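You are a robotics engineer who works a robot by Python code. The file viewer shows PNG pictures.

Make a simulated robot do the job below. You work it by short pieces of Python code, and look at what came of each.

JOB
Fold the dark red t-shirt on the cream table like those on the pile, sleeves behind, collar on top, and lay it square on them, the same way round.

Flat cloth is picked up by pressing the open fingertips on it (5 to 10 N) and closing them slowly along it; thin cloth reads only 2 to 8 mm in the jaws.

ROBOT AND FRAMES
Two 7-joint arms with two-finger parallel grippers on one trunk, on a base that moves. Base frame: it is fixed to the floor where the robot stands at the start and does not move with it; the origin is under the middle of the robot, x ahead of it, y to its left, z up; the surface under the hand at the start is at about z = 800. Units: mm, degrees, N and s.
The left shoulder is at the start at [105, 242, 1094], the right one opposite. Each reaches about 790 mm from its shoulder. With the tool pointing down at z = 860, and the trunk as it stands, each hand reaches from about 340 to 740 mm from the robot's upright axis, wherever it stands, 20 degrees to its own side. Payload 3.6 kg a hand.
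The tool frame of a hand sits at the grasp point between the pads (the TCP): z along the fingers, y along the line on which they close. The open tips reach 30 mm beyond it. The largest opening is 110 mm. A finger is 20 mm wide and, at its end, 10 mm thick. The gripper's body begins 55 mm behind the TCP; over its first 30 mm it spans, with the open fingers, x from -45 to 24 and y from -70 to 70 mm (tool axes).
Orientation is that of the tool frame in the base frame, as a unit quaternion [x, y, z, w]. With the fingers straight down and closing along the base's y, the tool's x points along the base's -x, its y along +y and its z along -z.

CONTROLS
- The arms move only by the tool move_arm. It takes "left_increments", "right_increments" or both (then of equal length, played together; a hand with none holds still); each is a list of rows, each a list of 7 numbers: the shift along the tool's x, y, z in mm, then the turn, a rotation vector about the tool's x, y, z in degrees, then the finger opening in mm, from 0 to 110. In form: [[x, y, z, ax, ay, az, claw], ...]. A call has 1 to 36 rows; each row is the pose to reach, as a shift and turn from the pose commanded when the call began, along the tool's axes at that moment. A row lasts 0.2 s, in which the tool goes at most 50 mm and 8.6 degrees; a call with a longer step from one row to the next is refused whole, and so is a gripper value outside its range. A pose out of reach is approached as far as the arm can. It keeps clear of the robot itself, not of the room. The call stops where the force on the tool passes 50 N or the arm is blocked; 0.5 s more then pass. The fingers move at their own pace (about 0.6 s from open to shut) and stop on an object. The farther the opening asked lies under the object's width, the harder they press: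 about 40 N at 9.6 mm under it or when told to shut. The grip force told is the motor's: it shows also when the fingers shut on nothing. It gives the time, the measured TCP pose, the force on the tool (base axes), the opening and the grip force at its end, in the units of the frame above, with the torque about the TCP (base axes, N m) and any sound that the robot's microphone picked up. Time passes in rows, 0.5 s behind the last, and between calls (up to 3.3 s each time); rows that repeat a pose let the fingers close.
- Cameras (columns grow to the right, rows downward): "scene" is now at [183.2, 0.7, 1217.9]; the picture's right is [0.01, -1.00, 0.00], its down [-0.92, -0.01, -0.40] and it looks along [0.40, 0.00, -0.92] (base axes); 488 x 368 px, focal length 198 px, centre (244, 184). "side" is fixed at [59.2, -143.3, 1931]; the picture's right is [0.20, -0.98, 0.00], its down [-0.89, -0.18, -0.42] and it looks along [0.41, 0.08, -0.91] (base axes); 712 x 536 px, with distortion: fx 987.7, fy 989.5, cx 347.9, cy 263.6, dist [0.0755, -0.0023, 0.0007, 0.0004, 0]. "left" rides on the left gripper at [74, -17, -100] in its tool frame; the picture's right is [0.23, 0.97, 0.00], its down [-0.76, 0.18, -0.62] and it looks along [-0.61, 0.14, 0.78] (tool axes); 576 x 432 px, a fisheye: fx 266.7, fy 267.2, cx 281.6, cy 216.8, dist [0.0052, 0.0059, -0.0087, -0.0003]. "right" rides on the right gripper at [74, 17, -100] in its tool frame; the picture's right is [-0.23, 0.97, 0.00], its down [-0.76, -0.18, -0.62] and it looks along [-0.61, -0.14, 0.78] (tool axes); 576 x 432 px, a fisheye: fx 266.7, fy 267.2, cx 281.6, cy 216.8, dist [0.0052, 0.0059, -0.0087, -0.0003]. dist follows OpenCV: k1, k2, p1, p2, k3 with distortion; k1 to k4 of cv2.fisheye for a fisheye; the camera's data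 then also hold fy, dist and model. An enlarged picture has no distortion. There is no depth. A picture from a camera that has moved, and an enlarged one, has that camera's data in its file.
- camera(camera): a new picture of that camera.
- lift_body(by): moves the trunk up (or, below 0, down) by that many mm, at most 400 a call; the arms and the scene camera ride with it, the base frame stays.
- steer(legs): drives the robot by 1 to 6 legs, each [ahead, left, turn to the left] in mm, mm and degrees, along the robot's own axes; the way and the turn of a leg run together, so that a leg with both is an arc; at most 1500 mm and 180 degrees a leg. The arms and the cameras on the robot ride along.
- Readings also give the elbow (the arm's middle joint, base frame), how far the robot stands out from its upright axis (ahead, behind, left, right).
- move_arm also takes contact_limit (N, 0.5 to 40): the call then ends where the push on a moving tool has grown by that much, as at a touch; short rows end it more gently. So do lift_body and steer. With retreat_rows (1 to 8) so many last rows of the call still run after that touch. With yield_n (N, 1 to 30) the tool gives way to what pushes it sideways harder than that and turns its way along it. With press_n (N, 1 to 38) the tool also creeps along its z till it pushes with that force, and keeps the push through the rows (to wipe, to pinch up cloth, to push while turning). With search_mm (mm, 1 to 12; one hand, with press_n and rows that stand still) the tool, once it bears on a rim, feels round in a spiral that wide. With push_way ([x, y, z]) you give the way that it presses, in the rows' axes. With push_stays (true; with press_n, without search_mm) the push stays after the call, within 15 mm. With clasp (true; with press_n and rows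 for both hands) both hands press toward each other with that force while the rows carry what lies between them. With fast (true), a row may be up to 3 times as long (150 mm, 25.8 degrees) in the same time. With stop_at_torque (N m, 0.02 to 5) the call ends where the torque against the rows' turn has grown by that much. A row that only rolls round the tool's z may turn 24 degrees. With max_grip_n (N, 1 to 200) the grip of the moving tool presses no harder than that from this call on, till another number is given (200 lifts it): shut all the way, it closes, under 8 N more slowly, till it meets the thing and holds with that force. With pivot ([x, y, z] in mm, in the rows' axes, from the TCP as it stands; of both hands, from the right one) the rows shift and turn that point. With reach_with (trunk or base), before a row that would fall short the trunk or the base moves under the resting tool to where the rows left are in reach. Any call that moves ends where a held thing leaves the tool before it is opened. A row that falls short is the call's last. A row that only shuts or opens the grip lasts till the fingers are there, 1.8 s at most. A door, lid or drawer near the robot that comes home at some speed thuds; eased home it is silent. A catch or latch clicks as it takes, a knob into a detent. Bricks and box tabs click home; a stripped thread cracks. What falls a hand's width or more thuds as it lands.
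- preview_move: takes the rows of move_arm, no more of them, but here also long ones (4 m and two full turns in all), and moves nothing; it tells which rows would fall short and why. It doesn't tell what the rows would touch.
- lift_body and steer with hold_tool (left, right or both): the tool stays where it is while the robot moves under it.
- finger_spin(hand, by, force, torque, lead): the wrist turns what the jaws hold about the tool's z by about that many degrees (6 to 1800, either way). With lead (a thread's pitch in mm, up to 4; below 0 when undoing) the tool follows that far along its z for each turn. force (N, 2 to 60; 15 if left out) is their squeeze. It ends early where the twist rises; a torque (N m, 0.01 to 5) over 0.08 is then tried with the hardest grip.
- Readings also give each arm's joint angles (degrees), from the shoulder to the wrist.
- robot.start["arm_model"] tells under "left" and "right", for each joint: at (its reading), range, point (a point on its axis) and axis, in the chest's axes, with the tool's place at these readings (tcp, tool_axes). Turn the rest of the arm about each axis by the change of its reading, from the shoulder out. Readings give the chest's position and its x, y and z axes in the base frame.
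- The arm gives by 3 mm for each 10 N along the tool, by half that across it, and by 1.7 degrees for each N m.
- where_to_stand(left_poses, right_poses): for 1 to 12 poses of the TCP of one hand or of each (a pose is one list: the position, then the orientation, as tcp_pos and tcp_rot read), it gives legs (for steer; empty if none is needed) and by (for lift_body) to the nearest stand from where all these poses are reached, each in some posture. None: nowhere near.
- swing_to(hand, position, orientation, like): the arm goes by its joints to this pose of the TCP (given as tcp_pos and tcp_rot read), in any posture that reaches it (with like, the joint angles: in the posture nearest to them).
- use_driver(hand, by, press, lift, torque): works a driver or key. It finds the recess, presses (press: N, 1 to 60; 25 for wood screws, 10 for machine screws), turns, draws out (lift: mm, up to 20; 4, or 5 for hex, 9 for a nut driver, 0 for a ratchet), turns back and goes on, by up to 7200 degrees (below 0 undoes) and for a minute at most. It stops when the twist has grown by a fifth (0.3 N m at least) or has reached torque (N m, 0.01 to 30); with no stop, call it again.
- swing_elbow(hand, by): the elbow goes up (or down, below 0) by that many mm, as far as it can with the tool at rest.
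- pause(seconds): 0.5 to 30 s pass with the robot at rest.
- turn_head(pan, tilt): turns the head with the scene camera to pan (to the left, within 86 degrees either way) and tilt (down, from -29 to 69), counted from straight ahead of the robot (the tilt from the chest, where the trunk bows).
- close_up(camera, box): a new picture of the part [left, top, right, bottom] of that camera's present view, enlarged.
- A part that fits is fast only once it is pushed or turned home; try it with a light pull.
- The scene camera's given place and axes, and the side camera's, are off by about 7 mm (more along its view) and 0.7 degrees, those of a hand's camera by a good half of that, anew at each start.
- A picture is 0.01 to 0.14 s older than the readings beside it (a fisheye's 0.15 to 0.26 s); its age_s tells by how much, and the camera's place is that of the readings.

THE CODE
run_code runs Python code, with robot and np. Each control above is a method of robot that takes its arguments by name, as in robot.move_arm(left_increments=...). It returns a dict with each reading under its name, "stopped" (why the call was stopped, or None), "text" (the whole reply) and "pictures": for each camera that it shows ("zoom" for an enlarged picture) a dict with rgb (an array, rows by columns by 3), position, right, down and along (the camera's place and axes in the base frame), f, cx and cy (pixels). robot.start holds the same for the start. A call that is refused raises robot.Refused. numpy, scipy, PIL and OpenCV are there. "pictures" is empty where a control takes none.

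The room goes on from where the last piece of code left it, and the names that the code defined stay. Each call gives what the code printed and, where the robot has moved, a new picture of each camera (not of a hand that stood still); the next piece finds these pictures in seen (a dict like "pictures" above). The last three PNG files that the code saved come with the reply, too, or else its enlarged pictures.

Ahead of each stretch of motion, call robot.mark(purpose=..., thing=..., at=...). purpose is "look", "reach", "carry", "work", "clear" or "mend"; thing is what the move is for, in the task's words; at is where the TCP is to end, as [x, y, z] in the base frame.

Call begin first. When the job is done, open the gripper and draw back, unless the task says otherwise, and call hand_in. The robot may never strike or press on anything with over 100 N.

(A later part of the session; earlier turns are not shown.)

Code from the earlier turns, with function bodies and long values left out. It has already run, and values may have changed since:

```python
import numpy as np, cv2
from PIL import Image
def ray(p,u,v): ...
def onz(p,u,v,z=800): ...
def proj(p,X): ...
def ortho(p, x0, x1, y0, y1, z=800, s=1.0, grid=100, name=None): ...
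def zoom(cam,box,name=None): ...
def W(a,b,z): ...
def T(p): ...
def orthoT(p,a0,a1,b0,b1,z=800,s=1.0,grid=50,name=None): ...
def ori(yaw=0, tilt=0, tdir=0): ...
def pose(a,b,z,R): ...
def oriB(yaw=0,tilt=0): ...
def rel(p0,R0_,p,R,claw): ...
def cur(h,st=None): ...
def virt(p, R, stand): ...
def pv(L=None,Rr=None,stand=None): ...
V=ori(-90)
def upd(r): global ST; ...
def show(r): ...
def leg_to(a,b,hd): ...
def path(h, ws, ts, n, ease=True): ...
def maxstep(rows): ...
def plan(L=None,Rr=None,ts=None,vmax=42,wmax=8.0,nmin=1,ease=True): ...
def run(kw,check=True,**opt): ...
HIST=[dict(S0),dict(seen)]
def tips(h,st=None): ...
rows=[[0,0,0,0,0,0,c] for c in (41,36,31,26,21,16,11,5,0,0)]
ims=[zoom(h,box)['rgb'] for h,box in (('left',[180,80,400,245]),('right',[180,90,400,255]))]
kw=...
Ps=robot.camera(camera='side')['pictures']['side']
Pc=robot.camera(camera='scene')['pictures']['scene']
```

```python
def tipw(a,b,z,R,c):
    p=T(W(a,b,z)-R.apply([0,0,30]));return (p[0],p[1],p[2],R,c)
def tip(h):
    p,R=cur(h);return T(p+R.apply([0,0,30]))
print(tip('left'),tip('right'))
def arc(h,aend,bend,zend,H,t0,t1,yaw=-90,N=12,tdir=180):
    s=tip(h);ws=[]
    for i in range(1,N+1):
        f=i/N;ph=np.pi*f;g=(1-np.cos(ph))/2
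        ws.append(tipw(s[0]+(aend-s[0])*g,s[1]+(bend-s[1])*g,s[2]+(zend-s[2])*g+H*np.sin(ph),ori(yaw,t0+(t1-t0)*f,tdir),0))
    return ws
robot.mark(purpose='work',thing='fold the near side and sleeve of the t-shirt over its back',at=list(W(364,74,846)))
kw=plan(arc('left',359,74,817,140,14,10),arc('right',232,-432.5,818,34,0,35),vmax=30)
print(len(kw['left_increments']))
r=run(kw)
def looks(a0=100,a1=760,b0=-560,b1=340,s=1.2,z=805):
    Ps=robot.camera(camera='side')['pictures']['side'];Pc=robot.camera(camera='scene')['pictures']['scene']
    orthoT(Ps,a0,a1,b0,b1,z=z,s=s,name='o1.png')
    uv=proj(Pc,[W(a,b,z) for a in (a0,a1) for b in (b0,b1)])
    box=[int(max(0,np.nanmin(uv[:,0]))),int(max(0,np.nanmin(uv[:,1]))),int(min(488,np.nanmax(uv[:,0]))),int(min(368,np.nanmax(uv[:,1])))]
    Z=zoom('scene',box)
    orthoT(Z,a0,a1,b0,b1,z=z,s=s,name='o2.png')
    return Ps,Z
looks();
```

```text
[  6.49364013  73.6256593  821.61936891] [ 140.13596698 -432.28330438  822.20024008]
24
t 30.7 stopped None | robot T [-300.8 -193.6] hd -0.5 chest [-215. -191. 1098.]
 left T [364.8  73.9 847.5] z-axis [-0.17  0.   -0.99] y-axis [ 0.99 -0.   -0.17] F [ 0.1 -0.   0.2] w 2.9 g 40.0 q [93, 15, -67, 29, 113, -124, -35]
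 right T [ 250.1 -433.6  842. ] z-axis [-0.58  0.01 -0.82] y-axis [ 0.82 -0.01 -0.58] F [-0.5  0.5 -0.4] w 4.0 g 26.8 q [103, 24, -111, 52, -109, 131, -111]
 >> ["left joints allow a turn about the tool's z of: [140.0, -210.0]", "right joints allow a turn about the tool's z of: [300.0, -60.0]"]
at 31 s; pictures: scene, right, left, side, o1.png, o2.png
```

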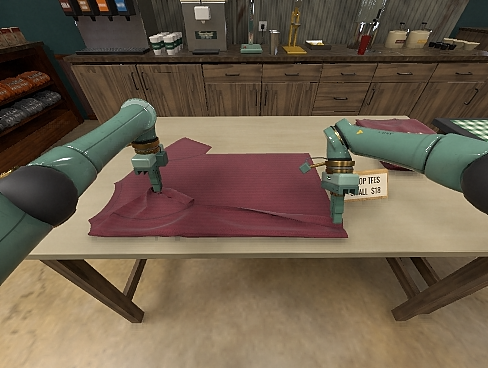

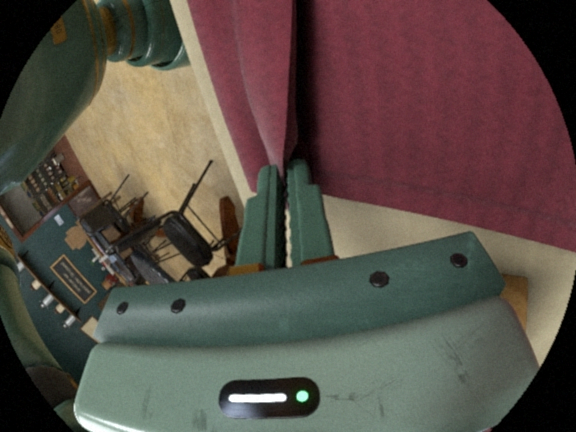

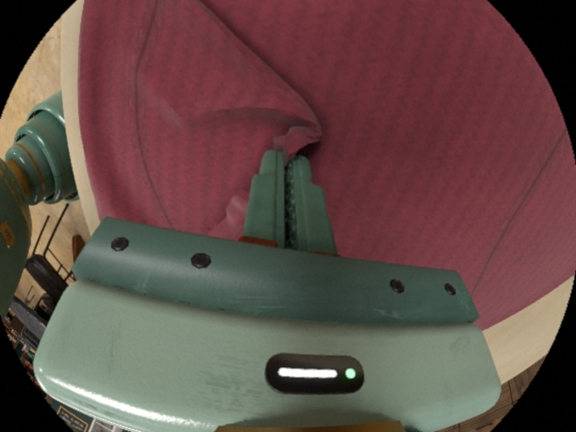

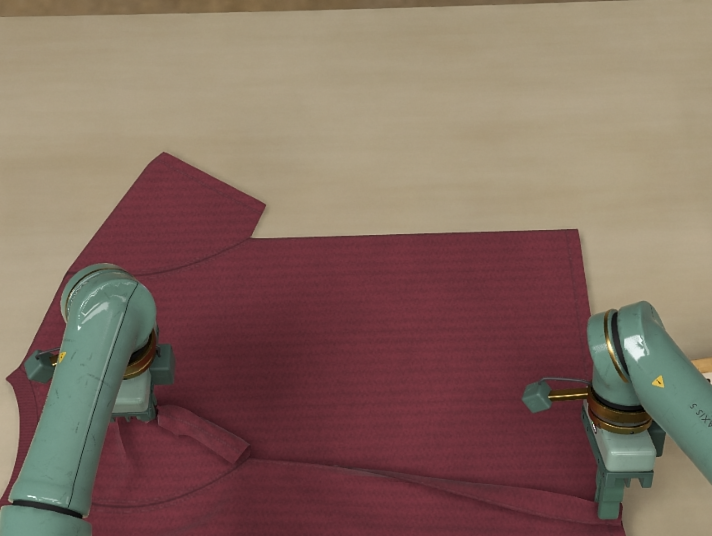

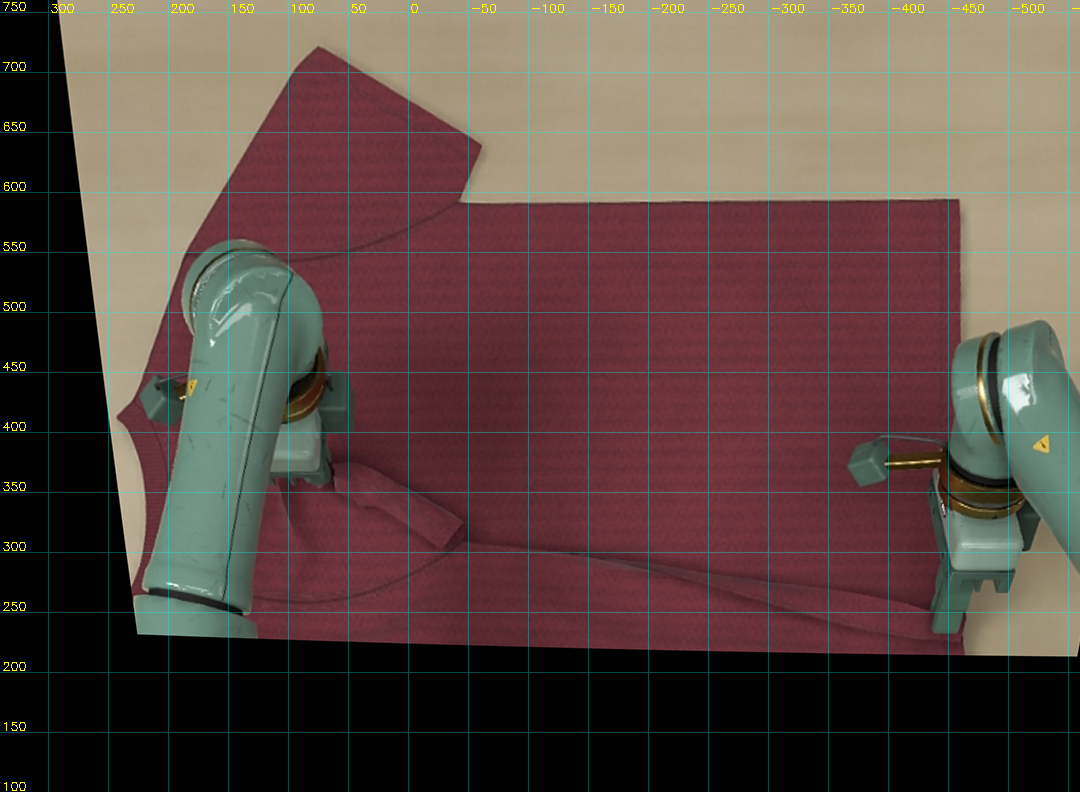

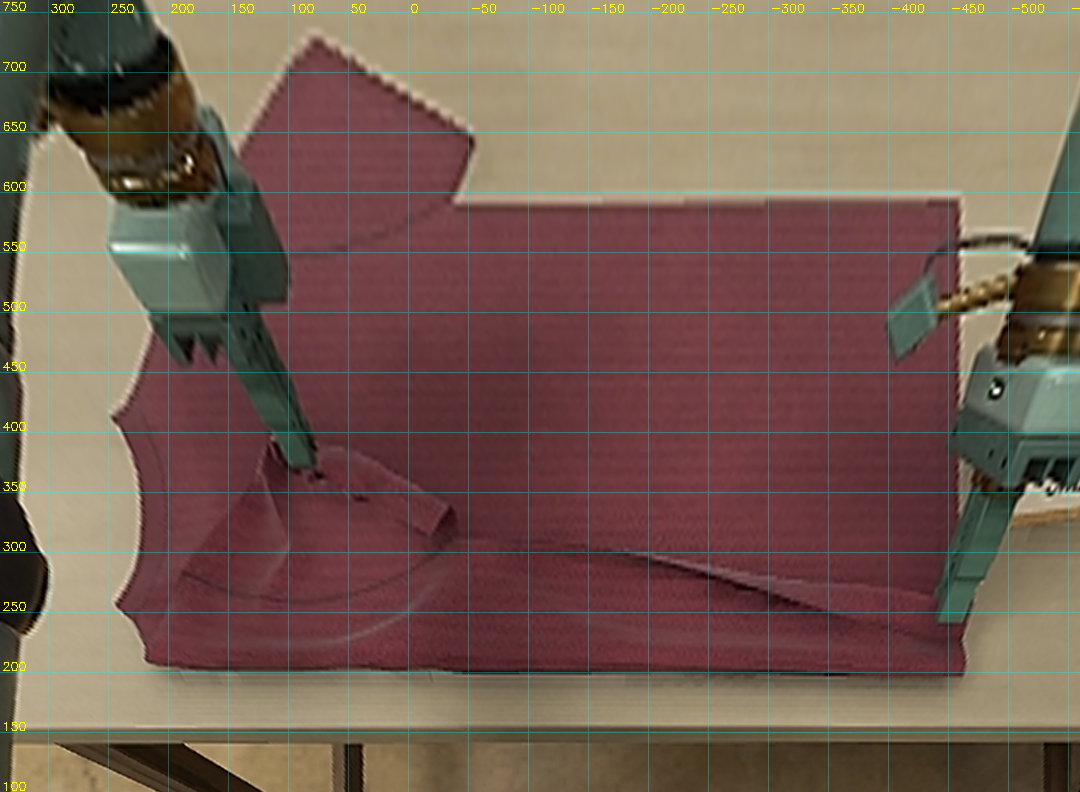

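```python
robot.mark(purpose='clear',thing='near side of the t-shirt',at=list(W(385,74,895)))
L=[tipw(360,74,817,ori(-90,8,180),22),tipw(378,74,817,ori(-90,0,180),26),tipw(398,74,822,ori(-90,-8,180),30),tipw(388,74,865,ori(-90,0,180),46)]
Rr=[tipw(234,-433,818,ori(-90,28,180),22),tipw(254,-433,817,ori(-90,18,180),26),tipw(280,-433,820,ori(-90,9,180),30),tipw(275,-433,865,ori(-90,0,180),46)]
kw=plan(L,Rr,ts=[0.25,0.5,0.72,1],nmin=12,ease=False)
r=run(kw)
looks();
```

```text
t 34.3 stopped None | robot T [-300.8 -193.6] hd -0.5 chest [-215. -191. 1098.]
 left T [387.9  73.6 895. ] z-axis [-0.   -0.01 -1.  ] y-axis [ 1. -0. -0.] F [-0.2  0.1 -0.6] w 45.7 g 0.1 q [95, 20, -64, 41, 109, -121, -32]
 right T [ 274.4 -432.8  895.4] z-axis [ 0. -0. -1.] y-axis [1.   0.01 0.  ] F [ 0.   0.  -0.3] w 46.1 g 0.0 q [107, 42, -96, 89, -120, 104, -76]
 >> ["left joints allow a turn about the tool's z of: [140.0, -210.0]", "right joints allow a turn about the tool's z of: [270.0, -100.0]"]
at 34 s; pictures: scene, right, left, side, o1.png, o2.png
```

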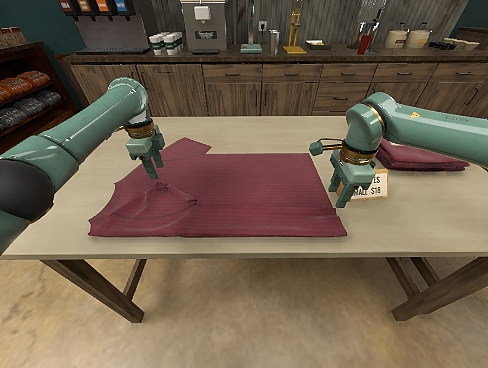

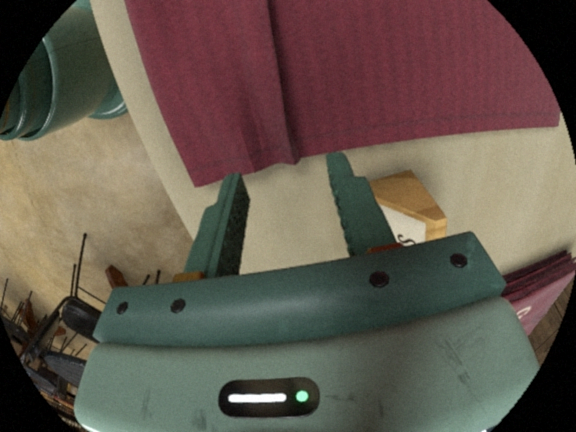

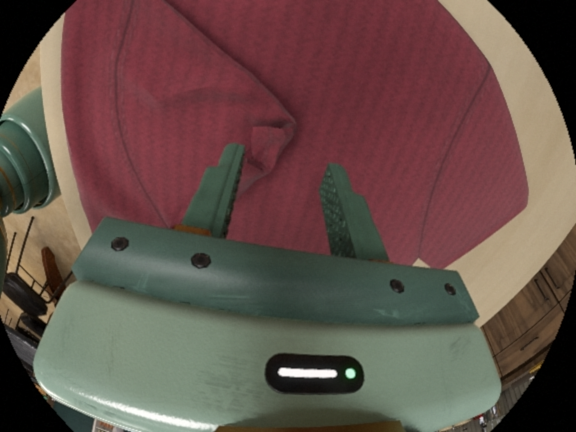

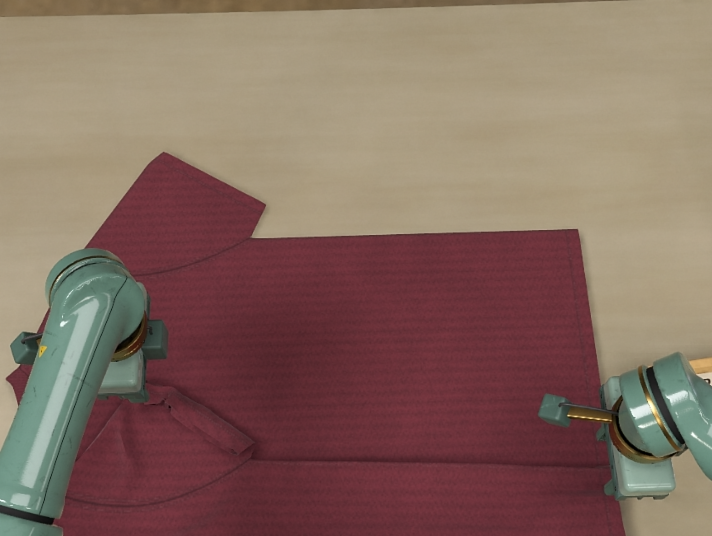

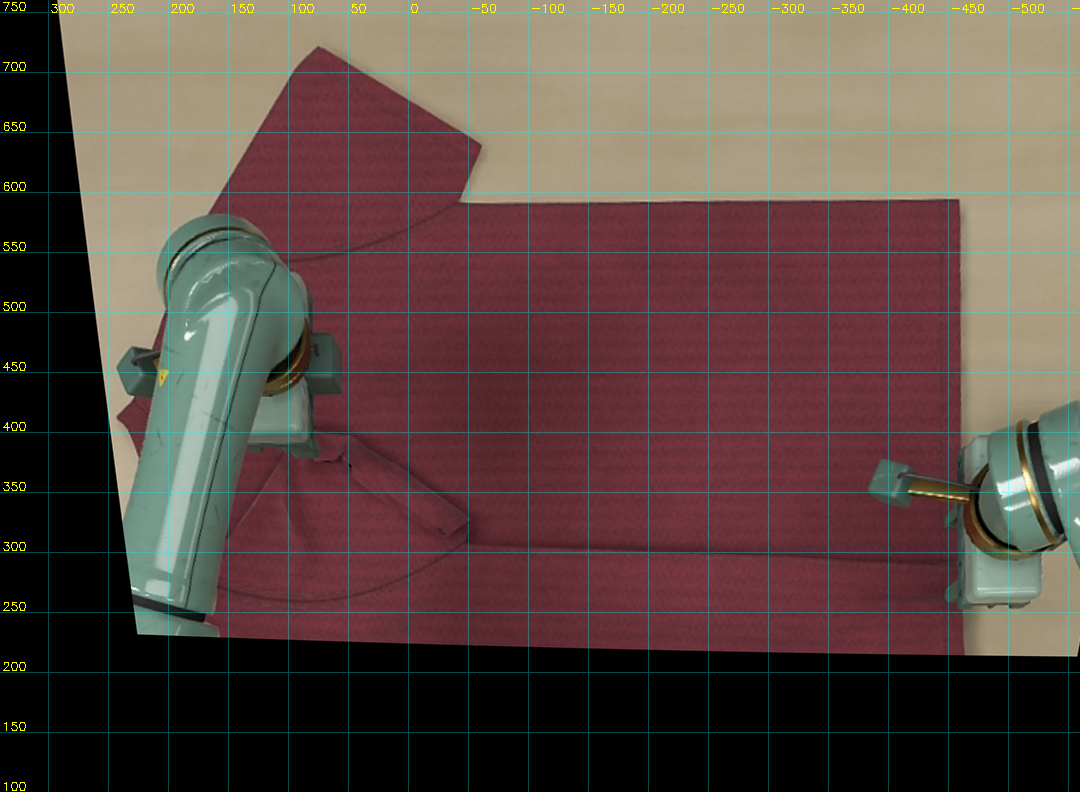

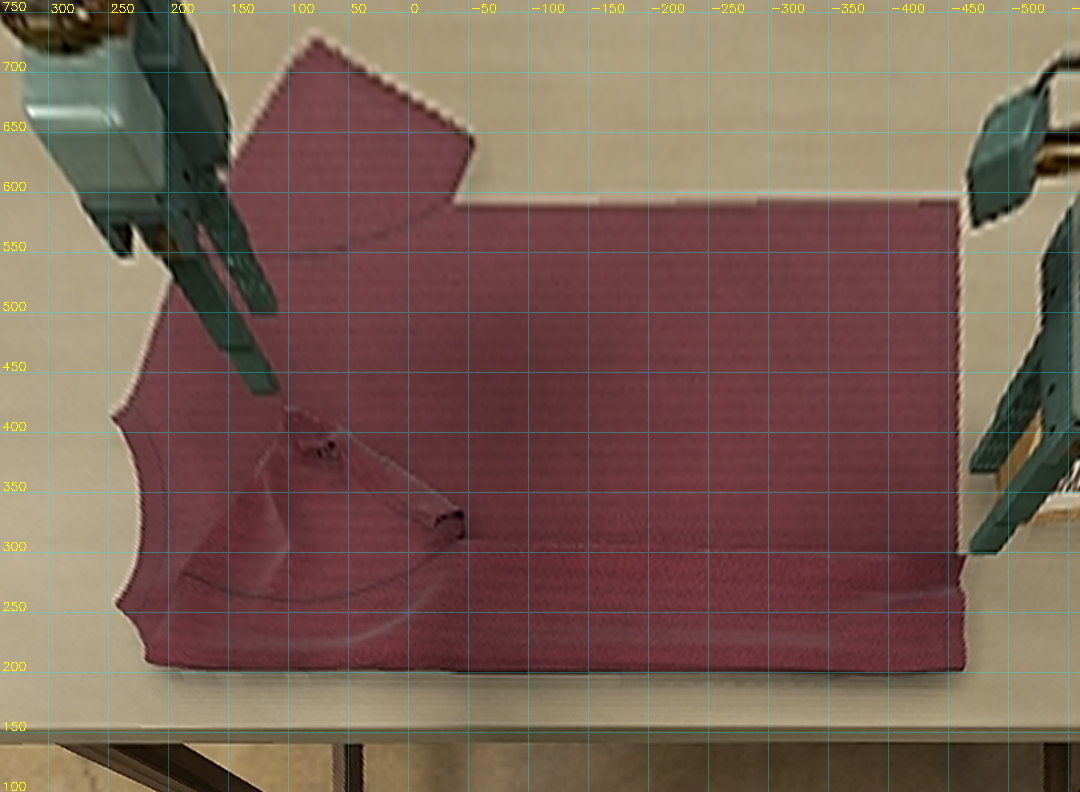

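```python
zoom('scene',[130,170,215,234],'z1.png');zoom('side',[90,360,270,495],'z2.png');zoom('left',[170,60,350,240],'z3.png');
```

```text
at 34 s; pictures: z1.png, z2.png, z3.png
```

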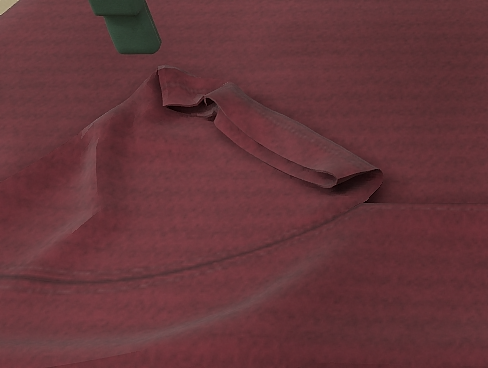

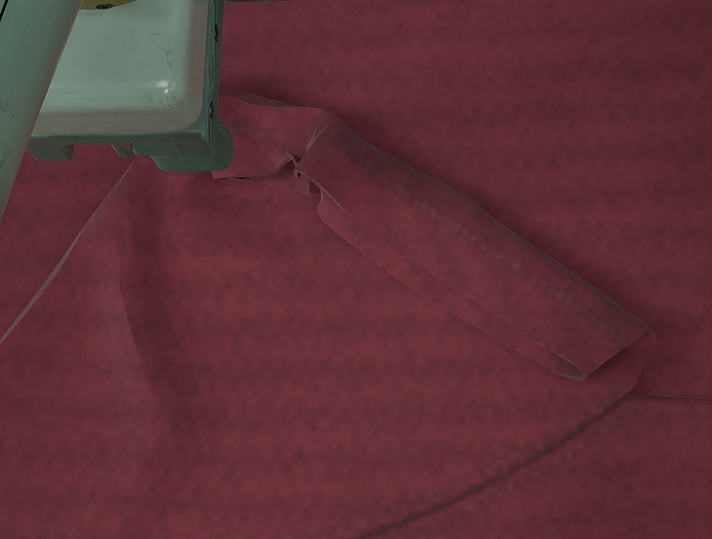

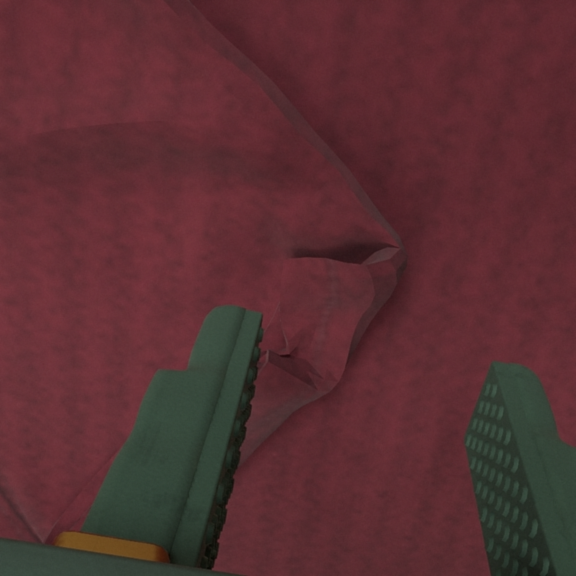

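```python
robot.mark(purpose='mend',thing='turned-back cuff of the near sleeve',at=list(W(400,-4,845)))
Y=-35
L=[tipw(334,44,835,ori(Y,0,Y),76),tipw(334,44,811,ori(Y,0,Y),76)]
r=run(plan(L,ts=[0.75,1],vmax=20))
```

```text
t 37.0 stopped None | robot T [-300.8 -193.6] hd -0.5 chest [-215. -191. 1098.]
 left T [333.6  44.7 841. ] z-axis [ 0.  0. -1.] y-axis [0.57 0.82 0.01] F [ 0.  -0.3 -0.3] w 74.5 g 0.0 q [88, 31, -73, 68, 111, -113, 37]
 right T [ 274.3 -432.4  895.4] z-axis [ 0. -0. -1.] y-axis [1.   0.01 0.  ] F [-0.1  0.1 -0.1] w 46.1 g 0.0 q [107, 42, -96, 88, -120, 104, -77]
 >> ["left joints allow a turn about the tool's z of: [210.0, -140.0]"]
at 37 s; pictures: scene, left, side
```

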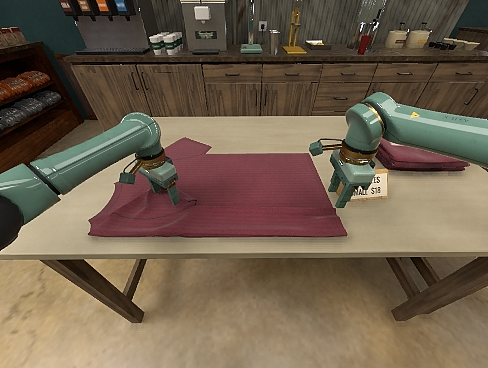

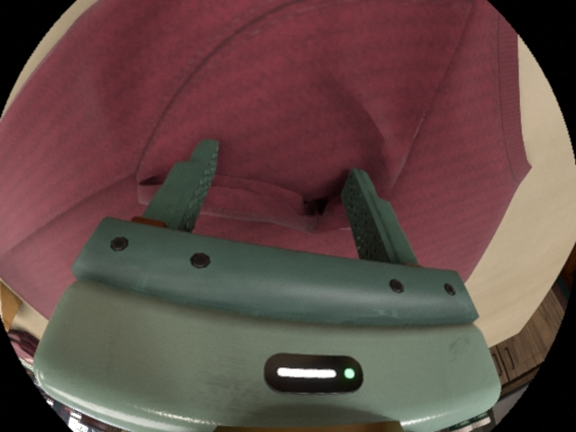

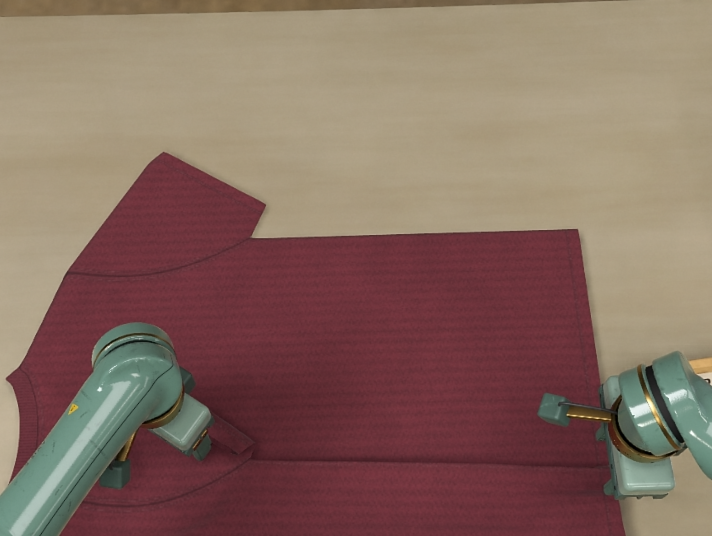

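```python
L=[tipw(368,20,811,ori(Y,5,Y),76),tipw(402,-4,813,ori(Y,14,Y),76),tipw(408,10,865,ori(Y-10,14,Y),70)]
r=run(plan(L,ts=[0.38,0.76,1],nmin=13,ease=False))
zoom('scene',[130,160,215,224],'z1.png');
Ps=robot.camera(camera='side')['pictures']['side'];orthoT(Ps,200,760,-560,340,z=805,s=1.2,name='o1.png');
```

```text
t 40.1 stopped None | robot T [-300.8 -193.6] hd -0.5 chest [-215. -191. 1098.]
 left T [402.6  14.8 894.6] z-axis [ 0.2  -0.15 -0.97] y-axis [0.7  0.71 0.04] F [-0.1 -0.2 -0.9] w 71.6 g 0.1 q [92, 23, -65, 55, 104, -103, 14]
 right T [ 274.3 -432.5  895.2] z-axis [ 0.  0. -1.] y-axis [1.   0.01 0.  ] F [-0.1  0.1 -0.1] w 46.1 g 0.1 q [107, 42, -96, 88, -120, 104, -77]
 >> ["left joints allow a turn about the tool's z of: [180.0, -160.0]"]
at 40 s; pictures: scene, left, side, z1.png, o1.png
```

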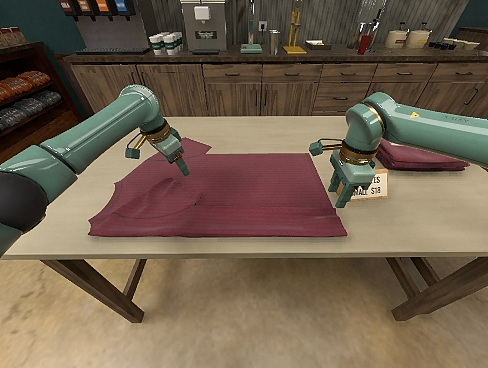

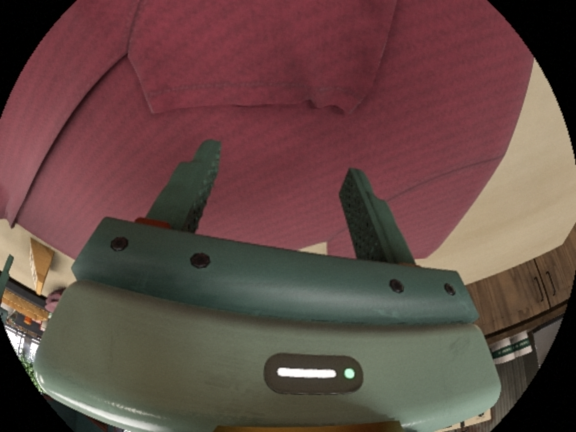

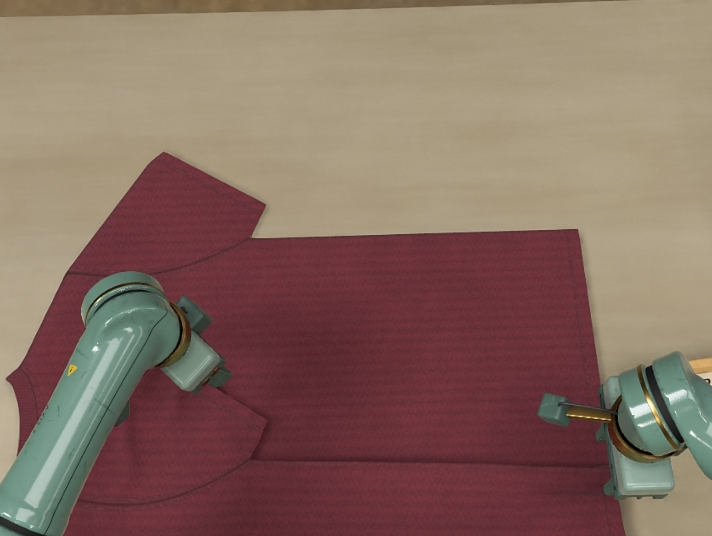

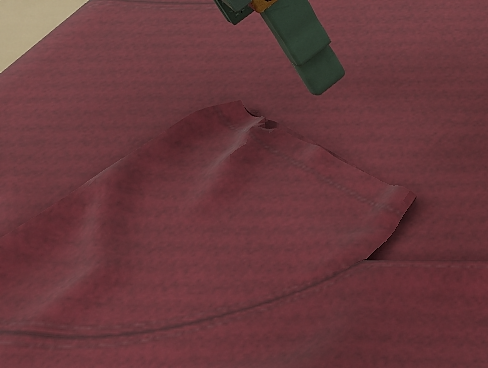

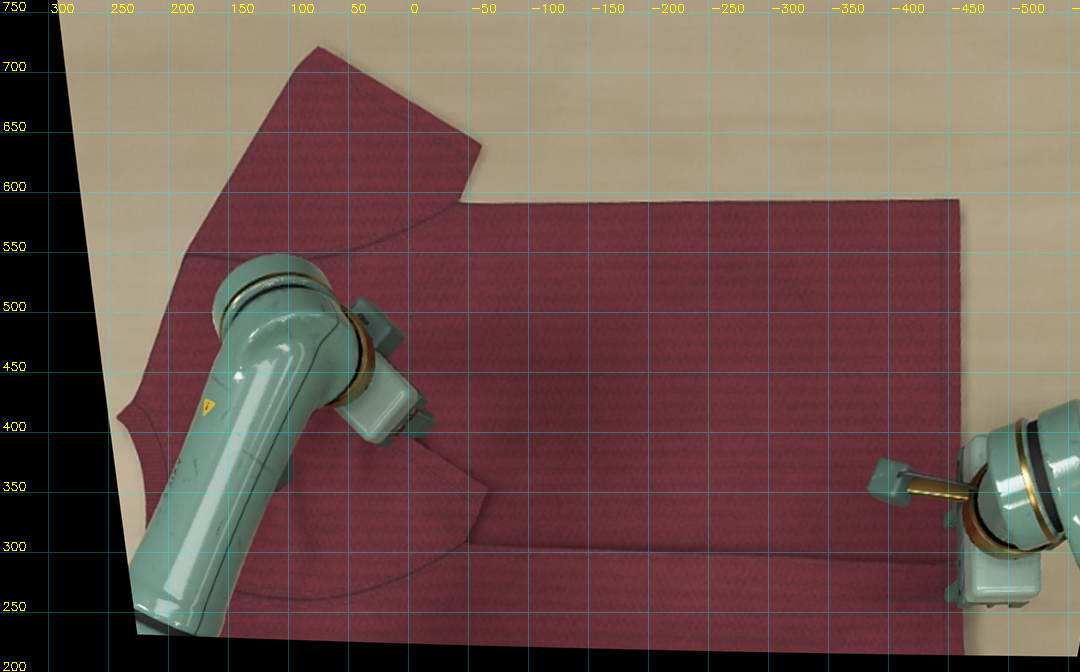

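```python
robot.mark(purpose='reach',thing='far sleeve and hem of the t-shirt',at=list(W(678,72,832)))
show(upd(robot.steer(legs=[leg_to(-8,-190,0)])))
r=run(plan([(678,70,862,V,46)],[(558,-433,862,V,46)],vmax=25))
def hands(boxL,boxR,z=803,s=2.5):
    pl=robot.camera(camera='left')['pictures']['left'];pr=robot.camera(camera='right')['pictures']['right']
    a=orthoT(fix('left',pl),*boxL,z=z,s=s,grid=25);b=orthoT(fix('right',pr),*boxR,z=z,s=s,grid=25)
    Image.fromarray(np.hstack([a,b])).save('h1.png');return pl,pr
def fix(h,p):
    # hand camera offsets seen on the fingertips (tool axes)
    q=dict(p);R=cur(h)[1]
    q['position']=np.array(p['position'])+R.apply({'left':[-6,-1,0],'right':[0,-4.5,0]}[h]);return q
hands((560,800,-50,200),(440,680,-560,-310));
```

```text
t 45.4 stopped None | robot T [ -10.9 -184.5] hd 0.6 chest [  75. -184. 1098.]
 left T [689.5  28.1 893.8] z-axis [ 0.2  -0.14 -0.97] y-axis [0.7  0.72 0.04] F [ 0.2 -0.5 -0.9] w 71.6 g 0.1 q [92, 23, -65, 55, 104, -103, 15]
 right T [ 567.2 -419.6  895.3] z-axis [-0. -0. -1.] y-axis [ 1.    0.02 -0.  ] F [ 0.   0.1 -0.1] w 46.1 g 0.1 q [107, 42, -96, 88, -120, 104, -77]
t 47.6 stopped None | robot T [ -11.1 -184.4] hd 0.6 chest [  75. -184. 1098.]
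 left T [678.  70. 862.] z-axis [-0. -0. -1.] y-axis [ 1.  0. -0.] F [-0.1 -0.3 -0.5] w 47.5 g 0.1 q [92, 17, -64, 37, 104, -115, -36]
 right T [ 557.4 -433.   861.6] z-axis [-0. -0. -1.] y-axis [ 1.  0. -0.] F [ 0.   0.  -0.1] w 46.1 g 0.0 q [103, 44, -96, 91, -122, 100, -74]
 >> ["left joints allow a turn about the tool's z of: [130.0, -210.0]", "right joints allow a turn about the tool's z of: [270.0, -100.0]"]
at 48 s; pictures: scene, right, left, side, h1.png
```

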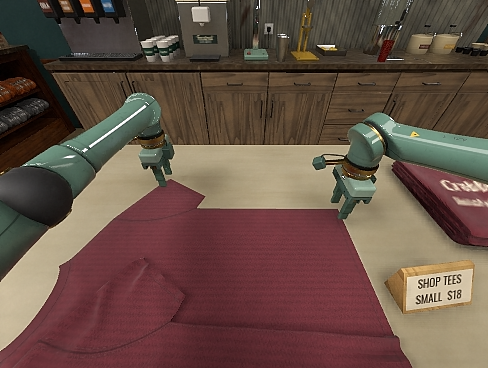

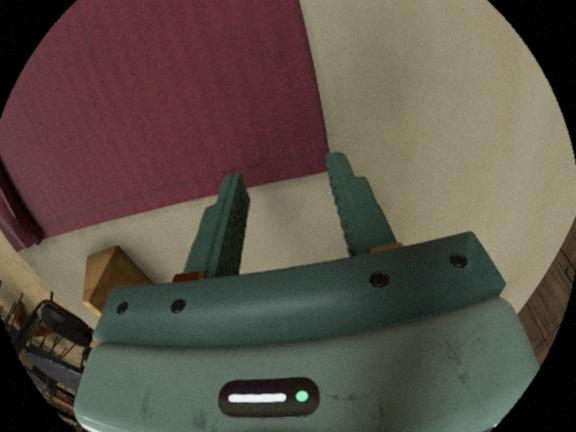

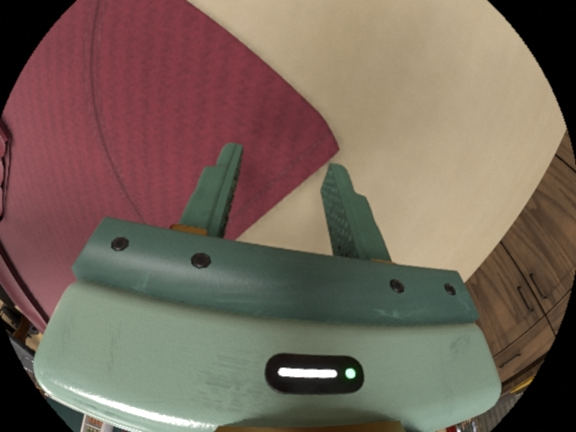

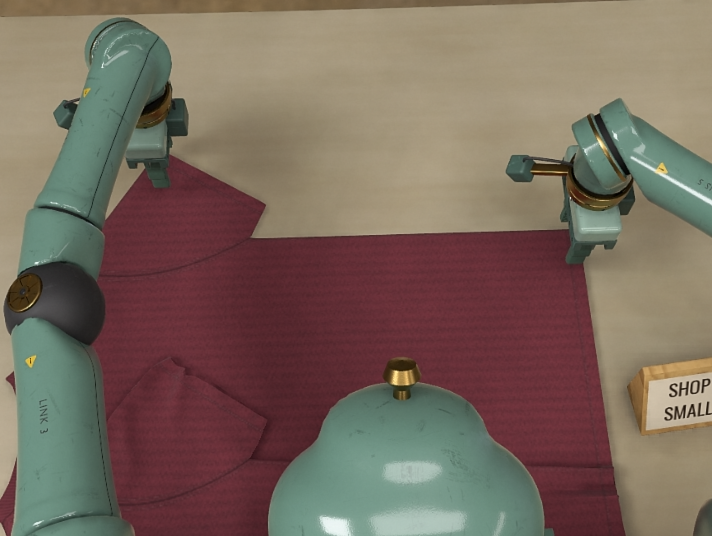

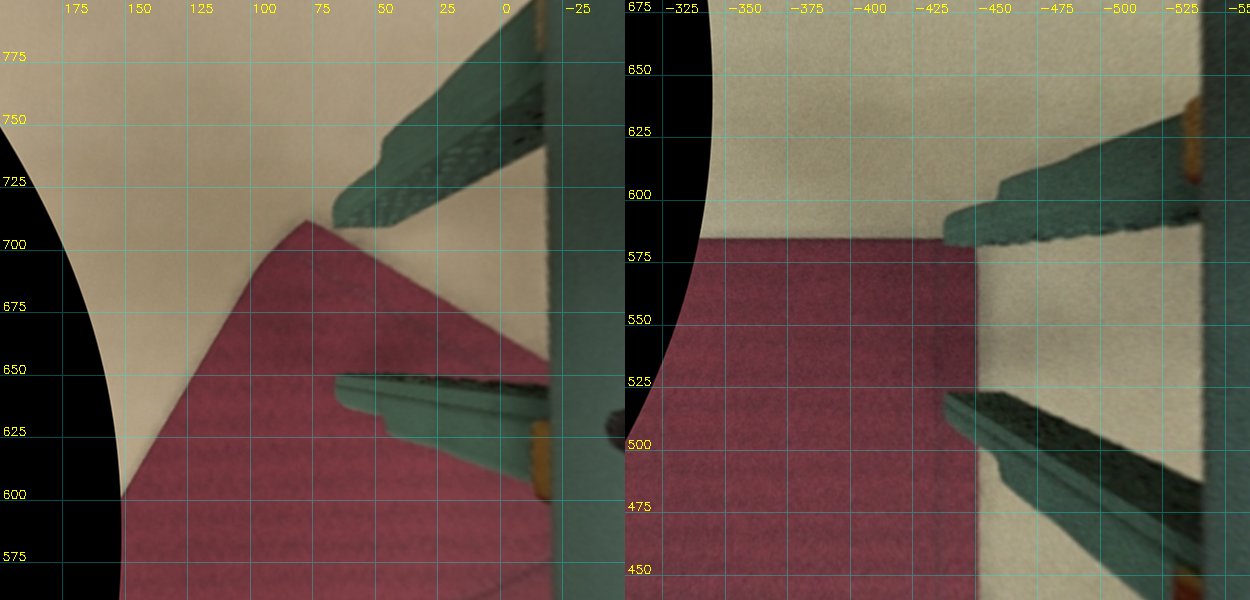

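```python
r=run(plan([(673,73,838,V,46)],[(553,-432,838,V,46)],vmax=12))
rows=[[0,0,0,0,0,0,46]]*5
r=run(dict(left_increments=rows,right_increments=rows),press_n=7)
if min(r['left_force'][2],r['right_force'][2])>4.5:
    rows=[[0,0,0,0,0,0,c] for c in (40,33,26,19,12,5,0,0)]
    r=run(dict(left_increments=rows,right_increments=rows),press_n=7)
ims=[zoom(h,box)['rgb'] for h,box in (('left',[180,80,400,245]),('right',[180,90,400,255]))]
Image.fromarray(np.hstack(ims)).save('z1.png')
Ps=robot.camera(camera='side')['pictures']['side'];orthoT(Ps,200,760,-560,340,z=805,s=1.2,name='o1.png');
```

```text
t 48.7 stopped None | robot T [ -11.  -184.4] hd 0.6 chest [  75. -185. 1098.]
 left T [672.5  72.7 837.7] z-axis [ 0.01  0.   -1.  ] y-axis [ 1.   -0.01  0.01] F [-0.  -0.2 -0.4] w 47.5 g 0.1 q [89, 19, -64, 40, 102, -112, -36]
 right T [ 552.8 -431.7  838.5] z-axis [-0. -0. -1.] y-axis [ 1.  0. -0.] F [-0.  -0.1  0.1] w 46.1 g 0.0 q [100, 44, -97, 91, -122, 97, -72]
 >> ["left joints allow a turn about the tool's z of: [130.0, -210.0]", "right joints allow a turn about the tool's z of: [260.0, -100.0]"]
t 50.0 stopped None | robot T [ -11.  -184.4] hd 0.6 chest [  73. -185. 1099.]
 left T [672.6  73.  831.8] z-axis [ 0.01 -0.   -1.  ] y-axis [ 1.   -0.    0.01] F [ 0.1 -0.   8.7] w 44.6 g 0.0 q [89, 18, -64, 39, 101, -111, -38]
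 right T [ 553.  -432.   831.7] z-axis [-0. -0. -1.] y-axis [ 1.  0. -0.] F [0.8 0.4 8.1] w 46.1 g 0.1 q [99, 44, -97, 90, -122, 96, -72]
 >> ["left joints allow a turn about the tool's z of: [130.0, -210.0]", "right joints allow a turn about the tool's z of: [260.0, -100.0]"]
t 66.5 stopped None | robot T [ -11.  -184.4] hd 0.6 chest [  73. -185. 1098.]
 left T [672.9  72.5 831.9] z-axis [ 0. -0. -1.] y-axis [ 1.   -0.01  0.  ] F [-0.8 -1.4  7.4] w 2.9 g 40.3 q [89, 18, -64, 38, 101, -111, -38]
 right T [ 552.6 -431.3  831.9] z-axis [ 0.  0. -1.] y-axis [ 1. -0.  0.] F [-0.8  0.1  6.8] w 5.8 g 4.8 q [99, 44, -97, 91, -122, 96, -72]
 >> ["left joints allow a turn about the tool's z of: [130.0, -210.0]", "right joints allow a turn about the tool's z of: [260.0, -100.0]"]
at 67 s; pictures: scene, right, left, side, z1.png, o1.png
```

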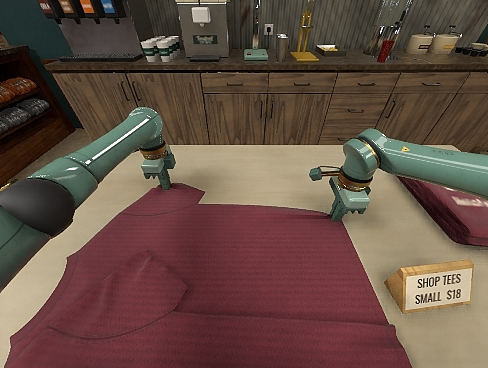

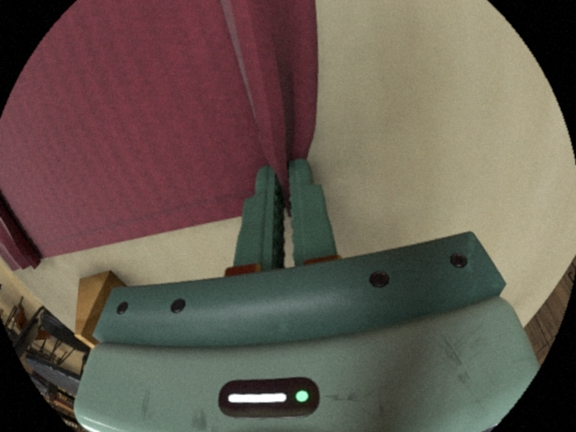

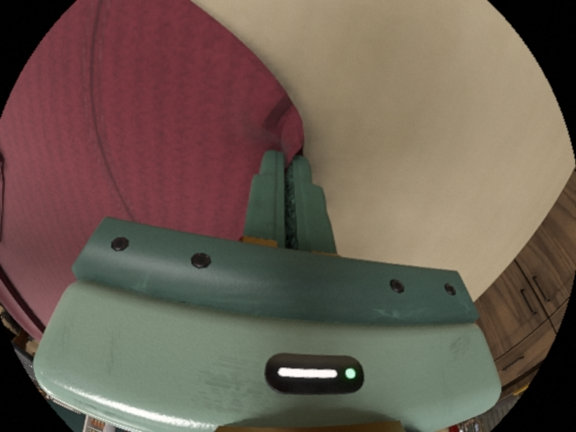

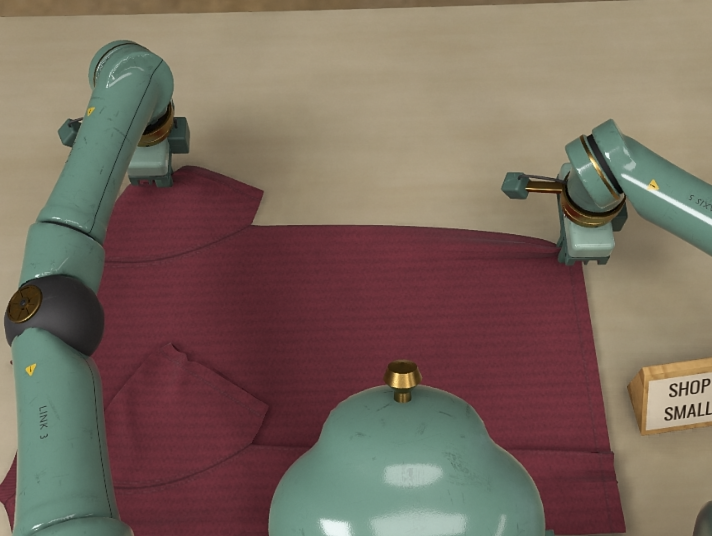

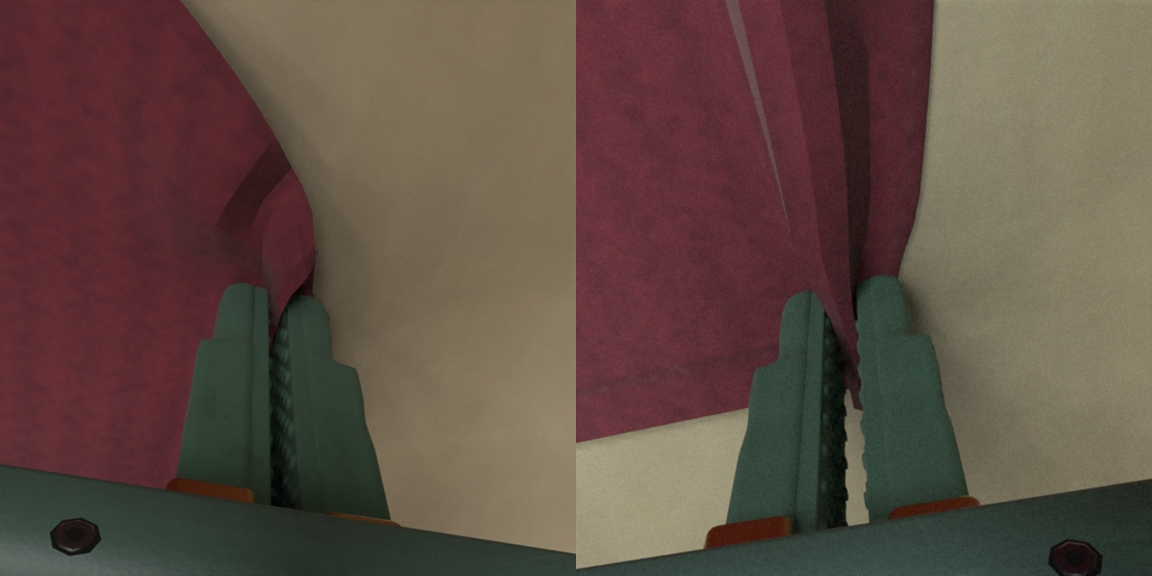

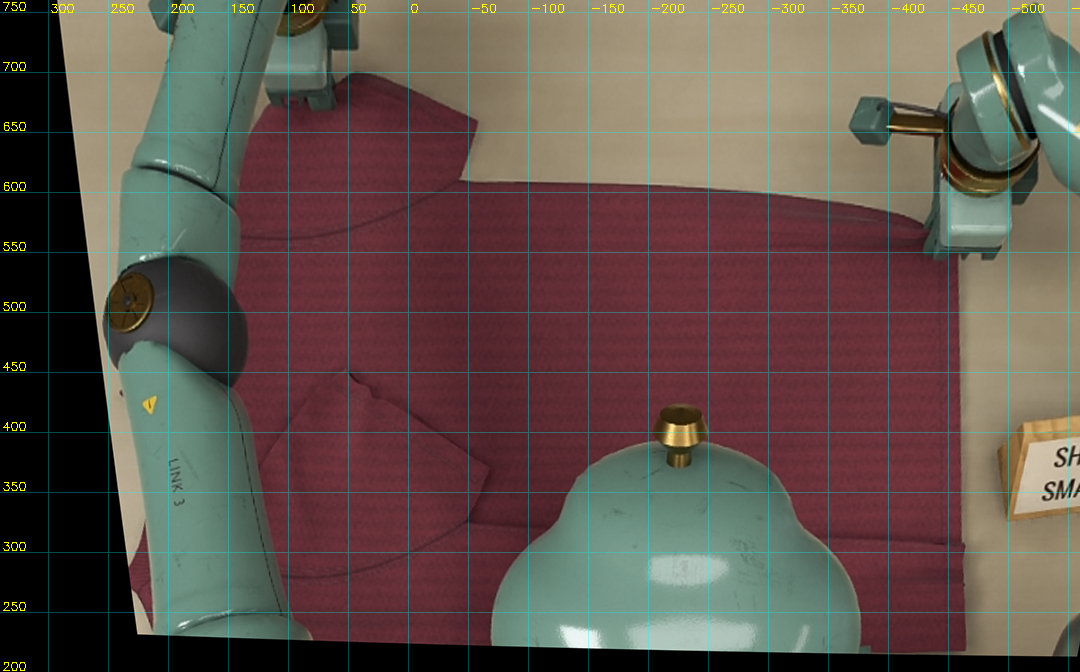

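```python
robot.mark(purpose='work',thing='fold the far side and sleeve of the t-shirt over its back',at=list(W(355,73,852)))
AL=arc('left',355,73,822,138,0,0,tdir=0);AR=arc('right',462,-432,818,38,0,35,tdir=0)
print(pv(AL,AR))
r=run(plan(AL[:2],AR[:2],vmax=22,nmin=5))
```

```text
right hand would fall short: row 12 (row 12: joint 5 at its end (1 is at the shoulder); short by 8.0 mm and 2.0 degrees; another posture of the arm reaches the last pose; with reach_with the robot looks for a place from which the rows are in reach)
t 68.6 stopped None | robot T [ -11.1 -184.4] hd 0.6 chest [  75. -185. 1098.]
 left T [651.7  73.  898.4] z-axis [-0.  0. -1.] y-axis [ 1.  0. -0.] F [-0.2 -0.4 -0.1] w 2.9 g 40.0 q [92, 25, -63, 55, 112, -126, -21]
 right T [ 543.8 -431.5  846.5] z-axis [ 0.1  -0.   -0.99] y-axis [ 0.99 -0.    0.1 ] F [-0.1  0.1 -0.3] w 3.2 g 40.2 q [100, 48, -96, 100, -127, 94, -65]
 >> ["left joints allow a turn about the tool's z of: [150.0, -200.0]", "right joints allow a turn about the tool's z of: [260.0, -110.0]"]
at 69 s; pictures: scene, right, left, side
```

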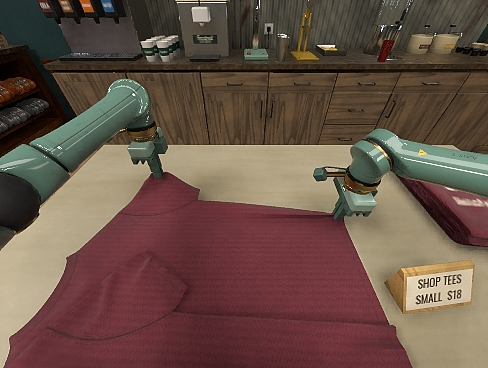

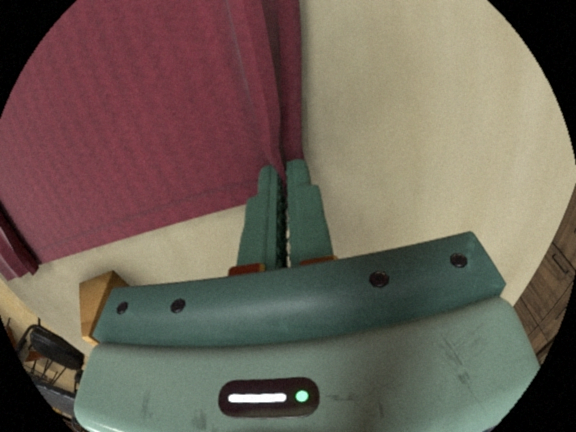

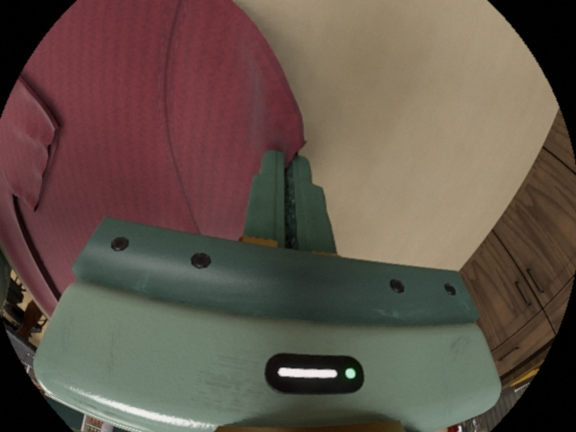

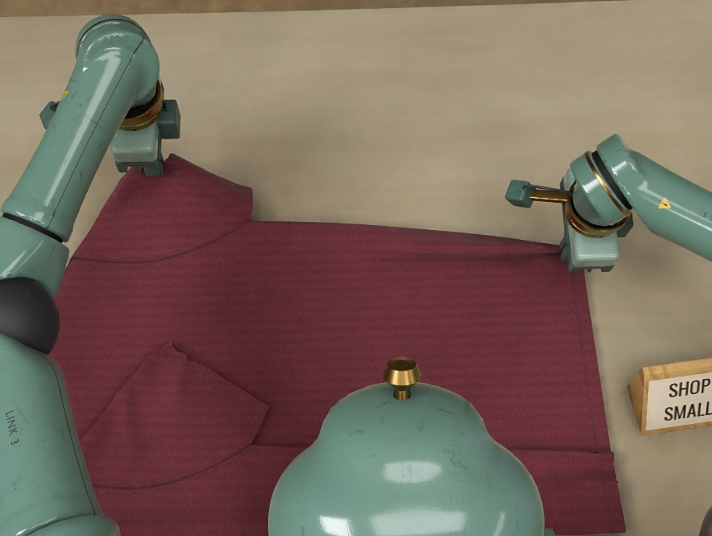

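```python
def retilt(w,t,tdir=0,yaw=-90):
    p=T(W(*w[:3])+w[3].apply([0,0,30]));return tipw(*p,ori(yaw,t,tdir),w[4])
AR2=[retilt(w,6+(i+1)*1.8) for i,w in enumerate(AR[2:])]
r=run(plan(AL[2:],AR2,vmax=28))
looks(150,760);
```

```text
t 72.8 stopped None | robot T [ -11.  -184.4] hd 0.6 chest [  75. -185. 1098.]
 left T [354.2  72.2 851.2] z-axis [ 0. -0. -1.] y-axis [1. 0. 0.] F [ 0.1 -0.1  0. ] w 2.9 g 39.9 q [80, 67, -76, 139, 114, -111, 16]
 right T [ 449.4 -433.1  846. ] z-axis [ 0.4   0.01 -0.91] y-axis [0.91 0.   0.4 ] F [ 0.3 -0.3  0.4] w 3.2 g 40.0 q [96, 65, -98, 135, -153, 89, -40]
 >> ["left joints allow a turn about the tool's z of: [210.0, -160.0]", "right joints allow a turn about the tool's z of: [230.0, -160.0]"]
at 73 s; pictures: scene, right, left, side, o1.png, o2.png
```

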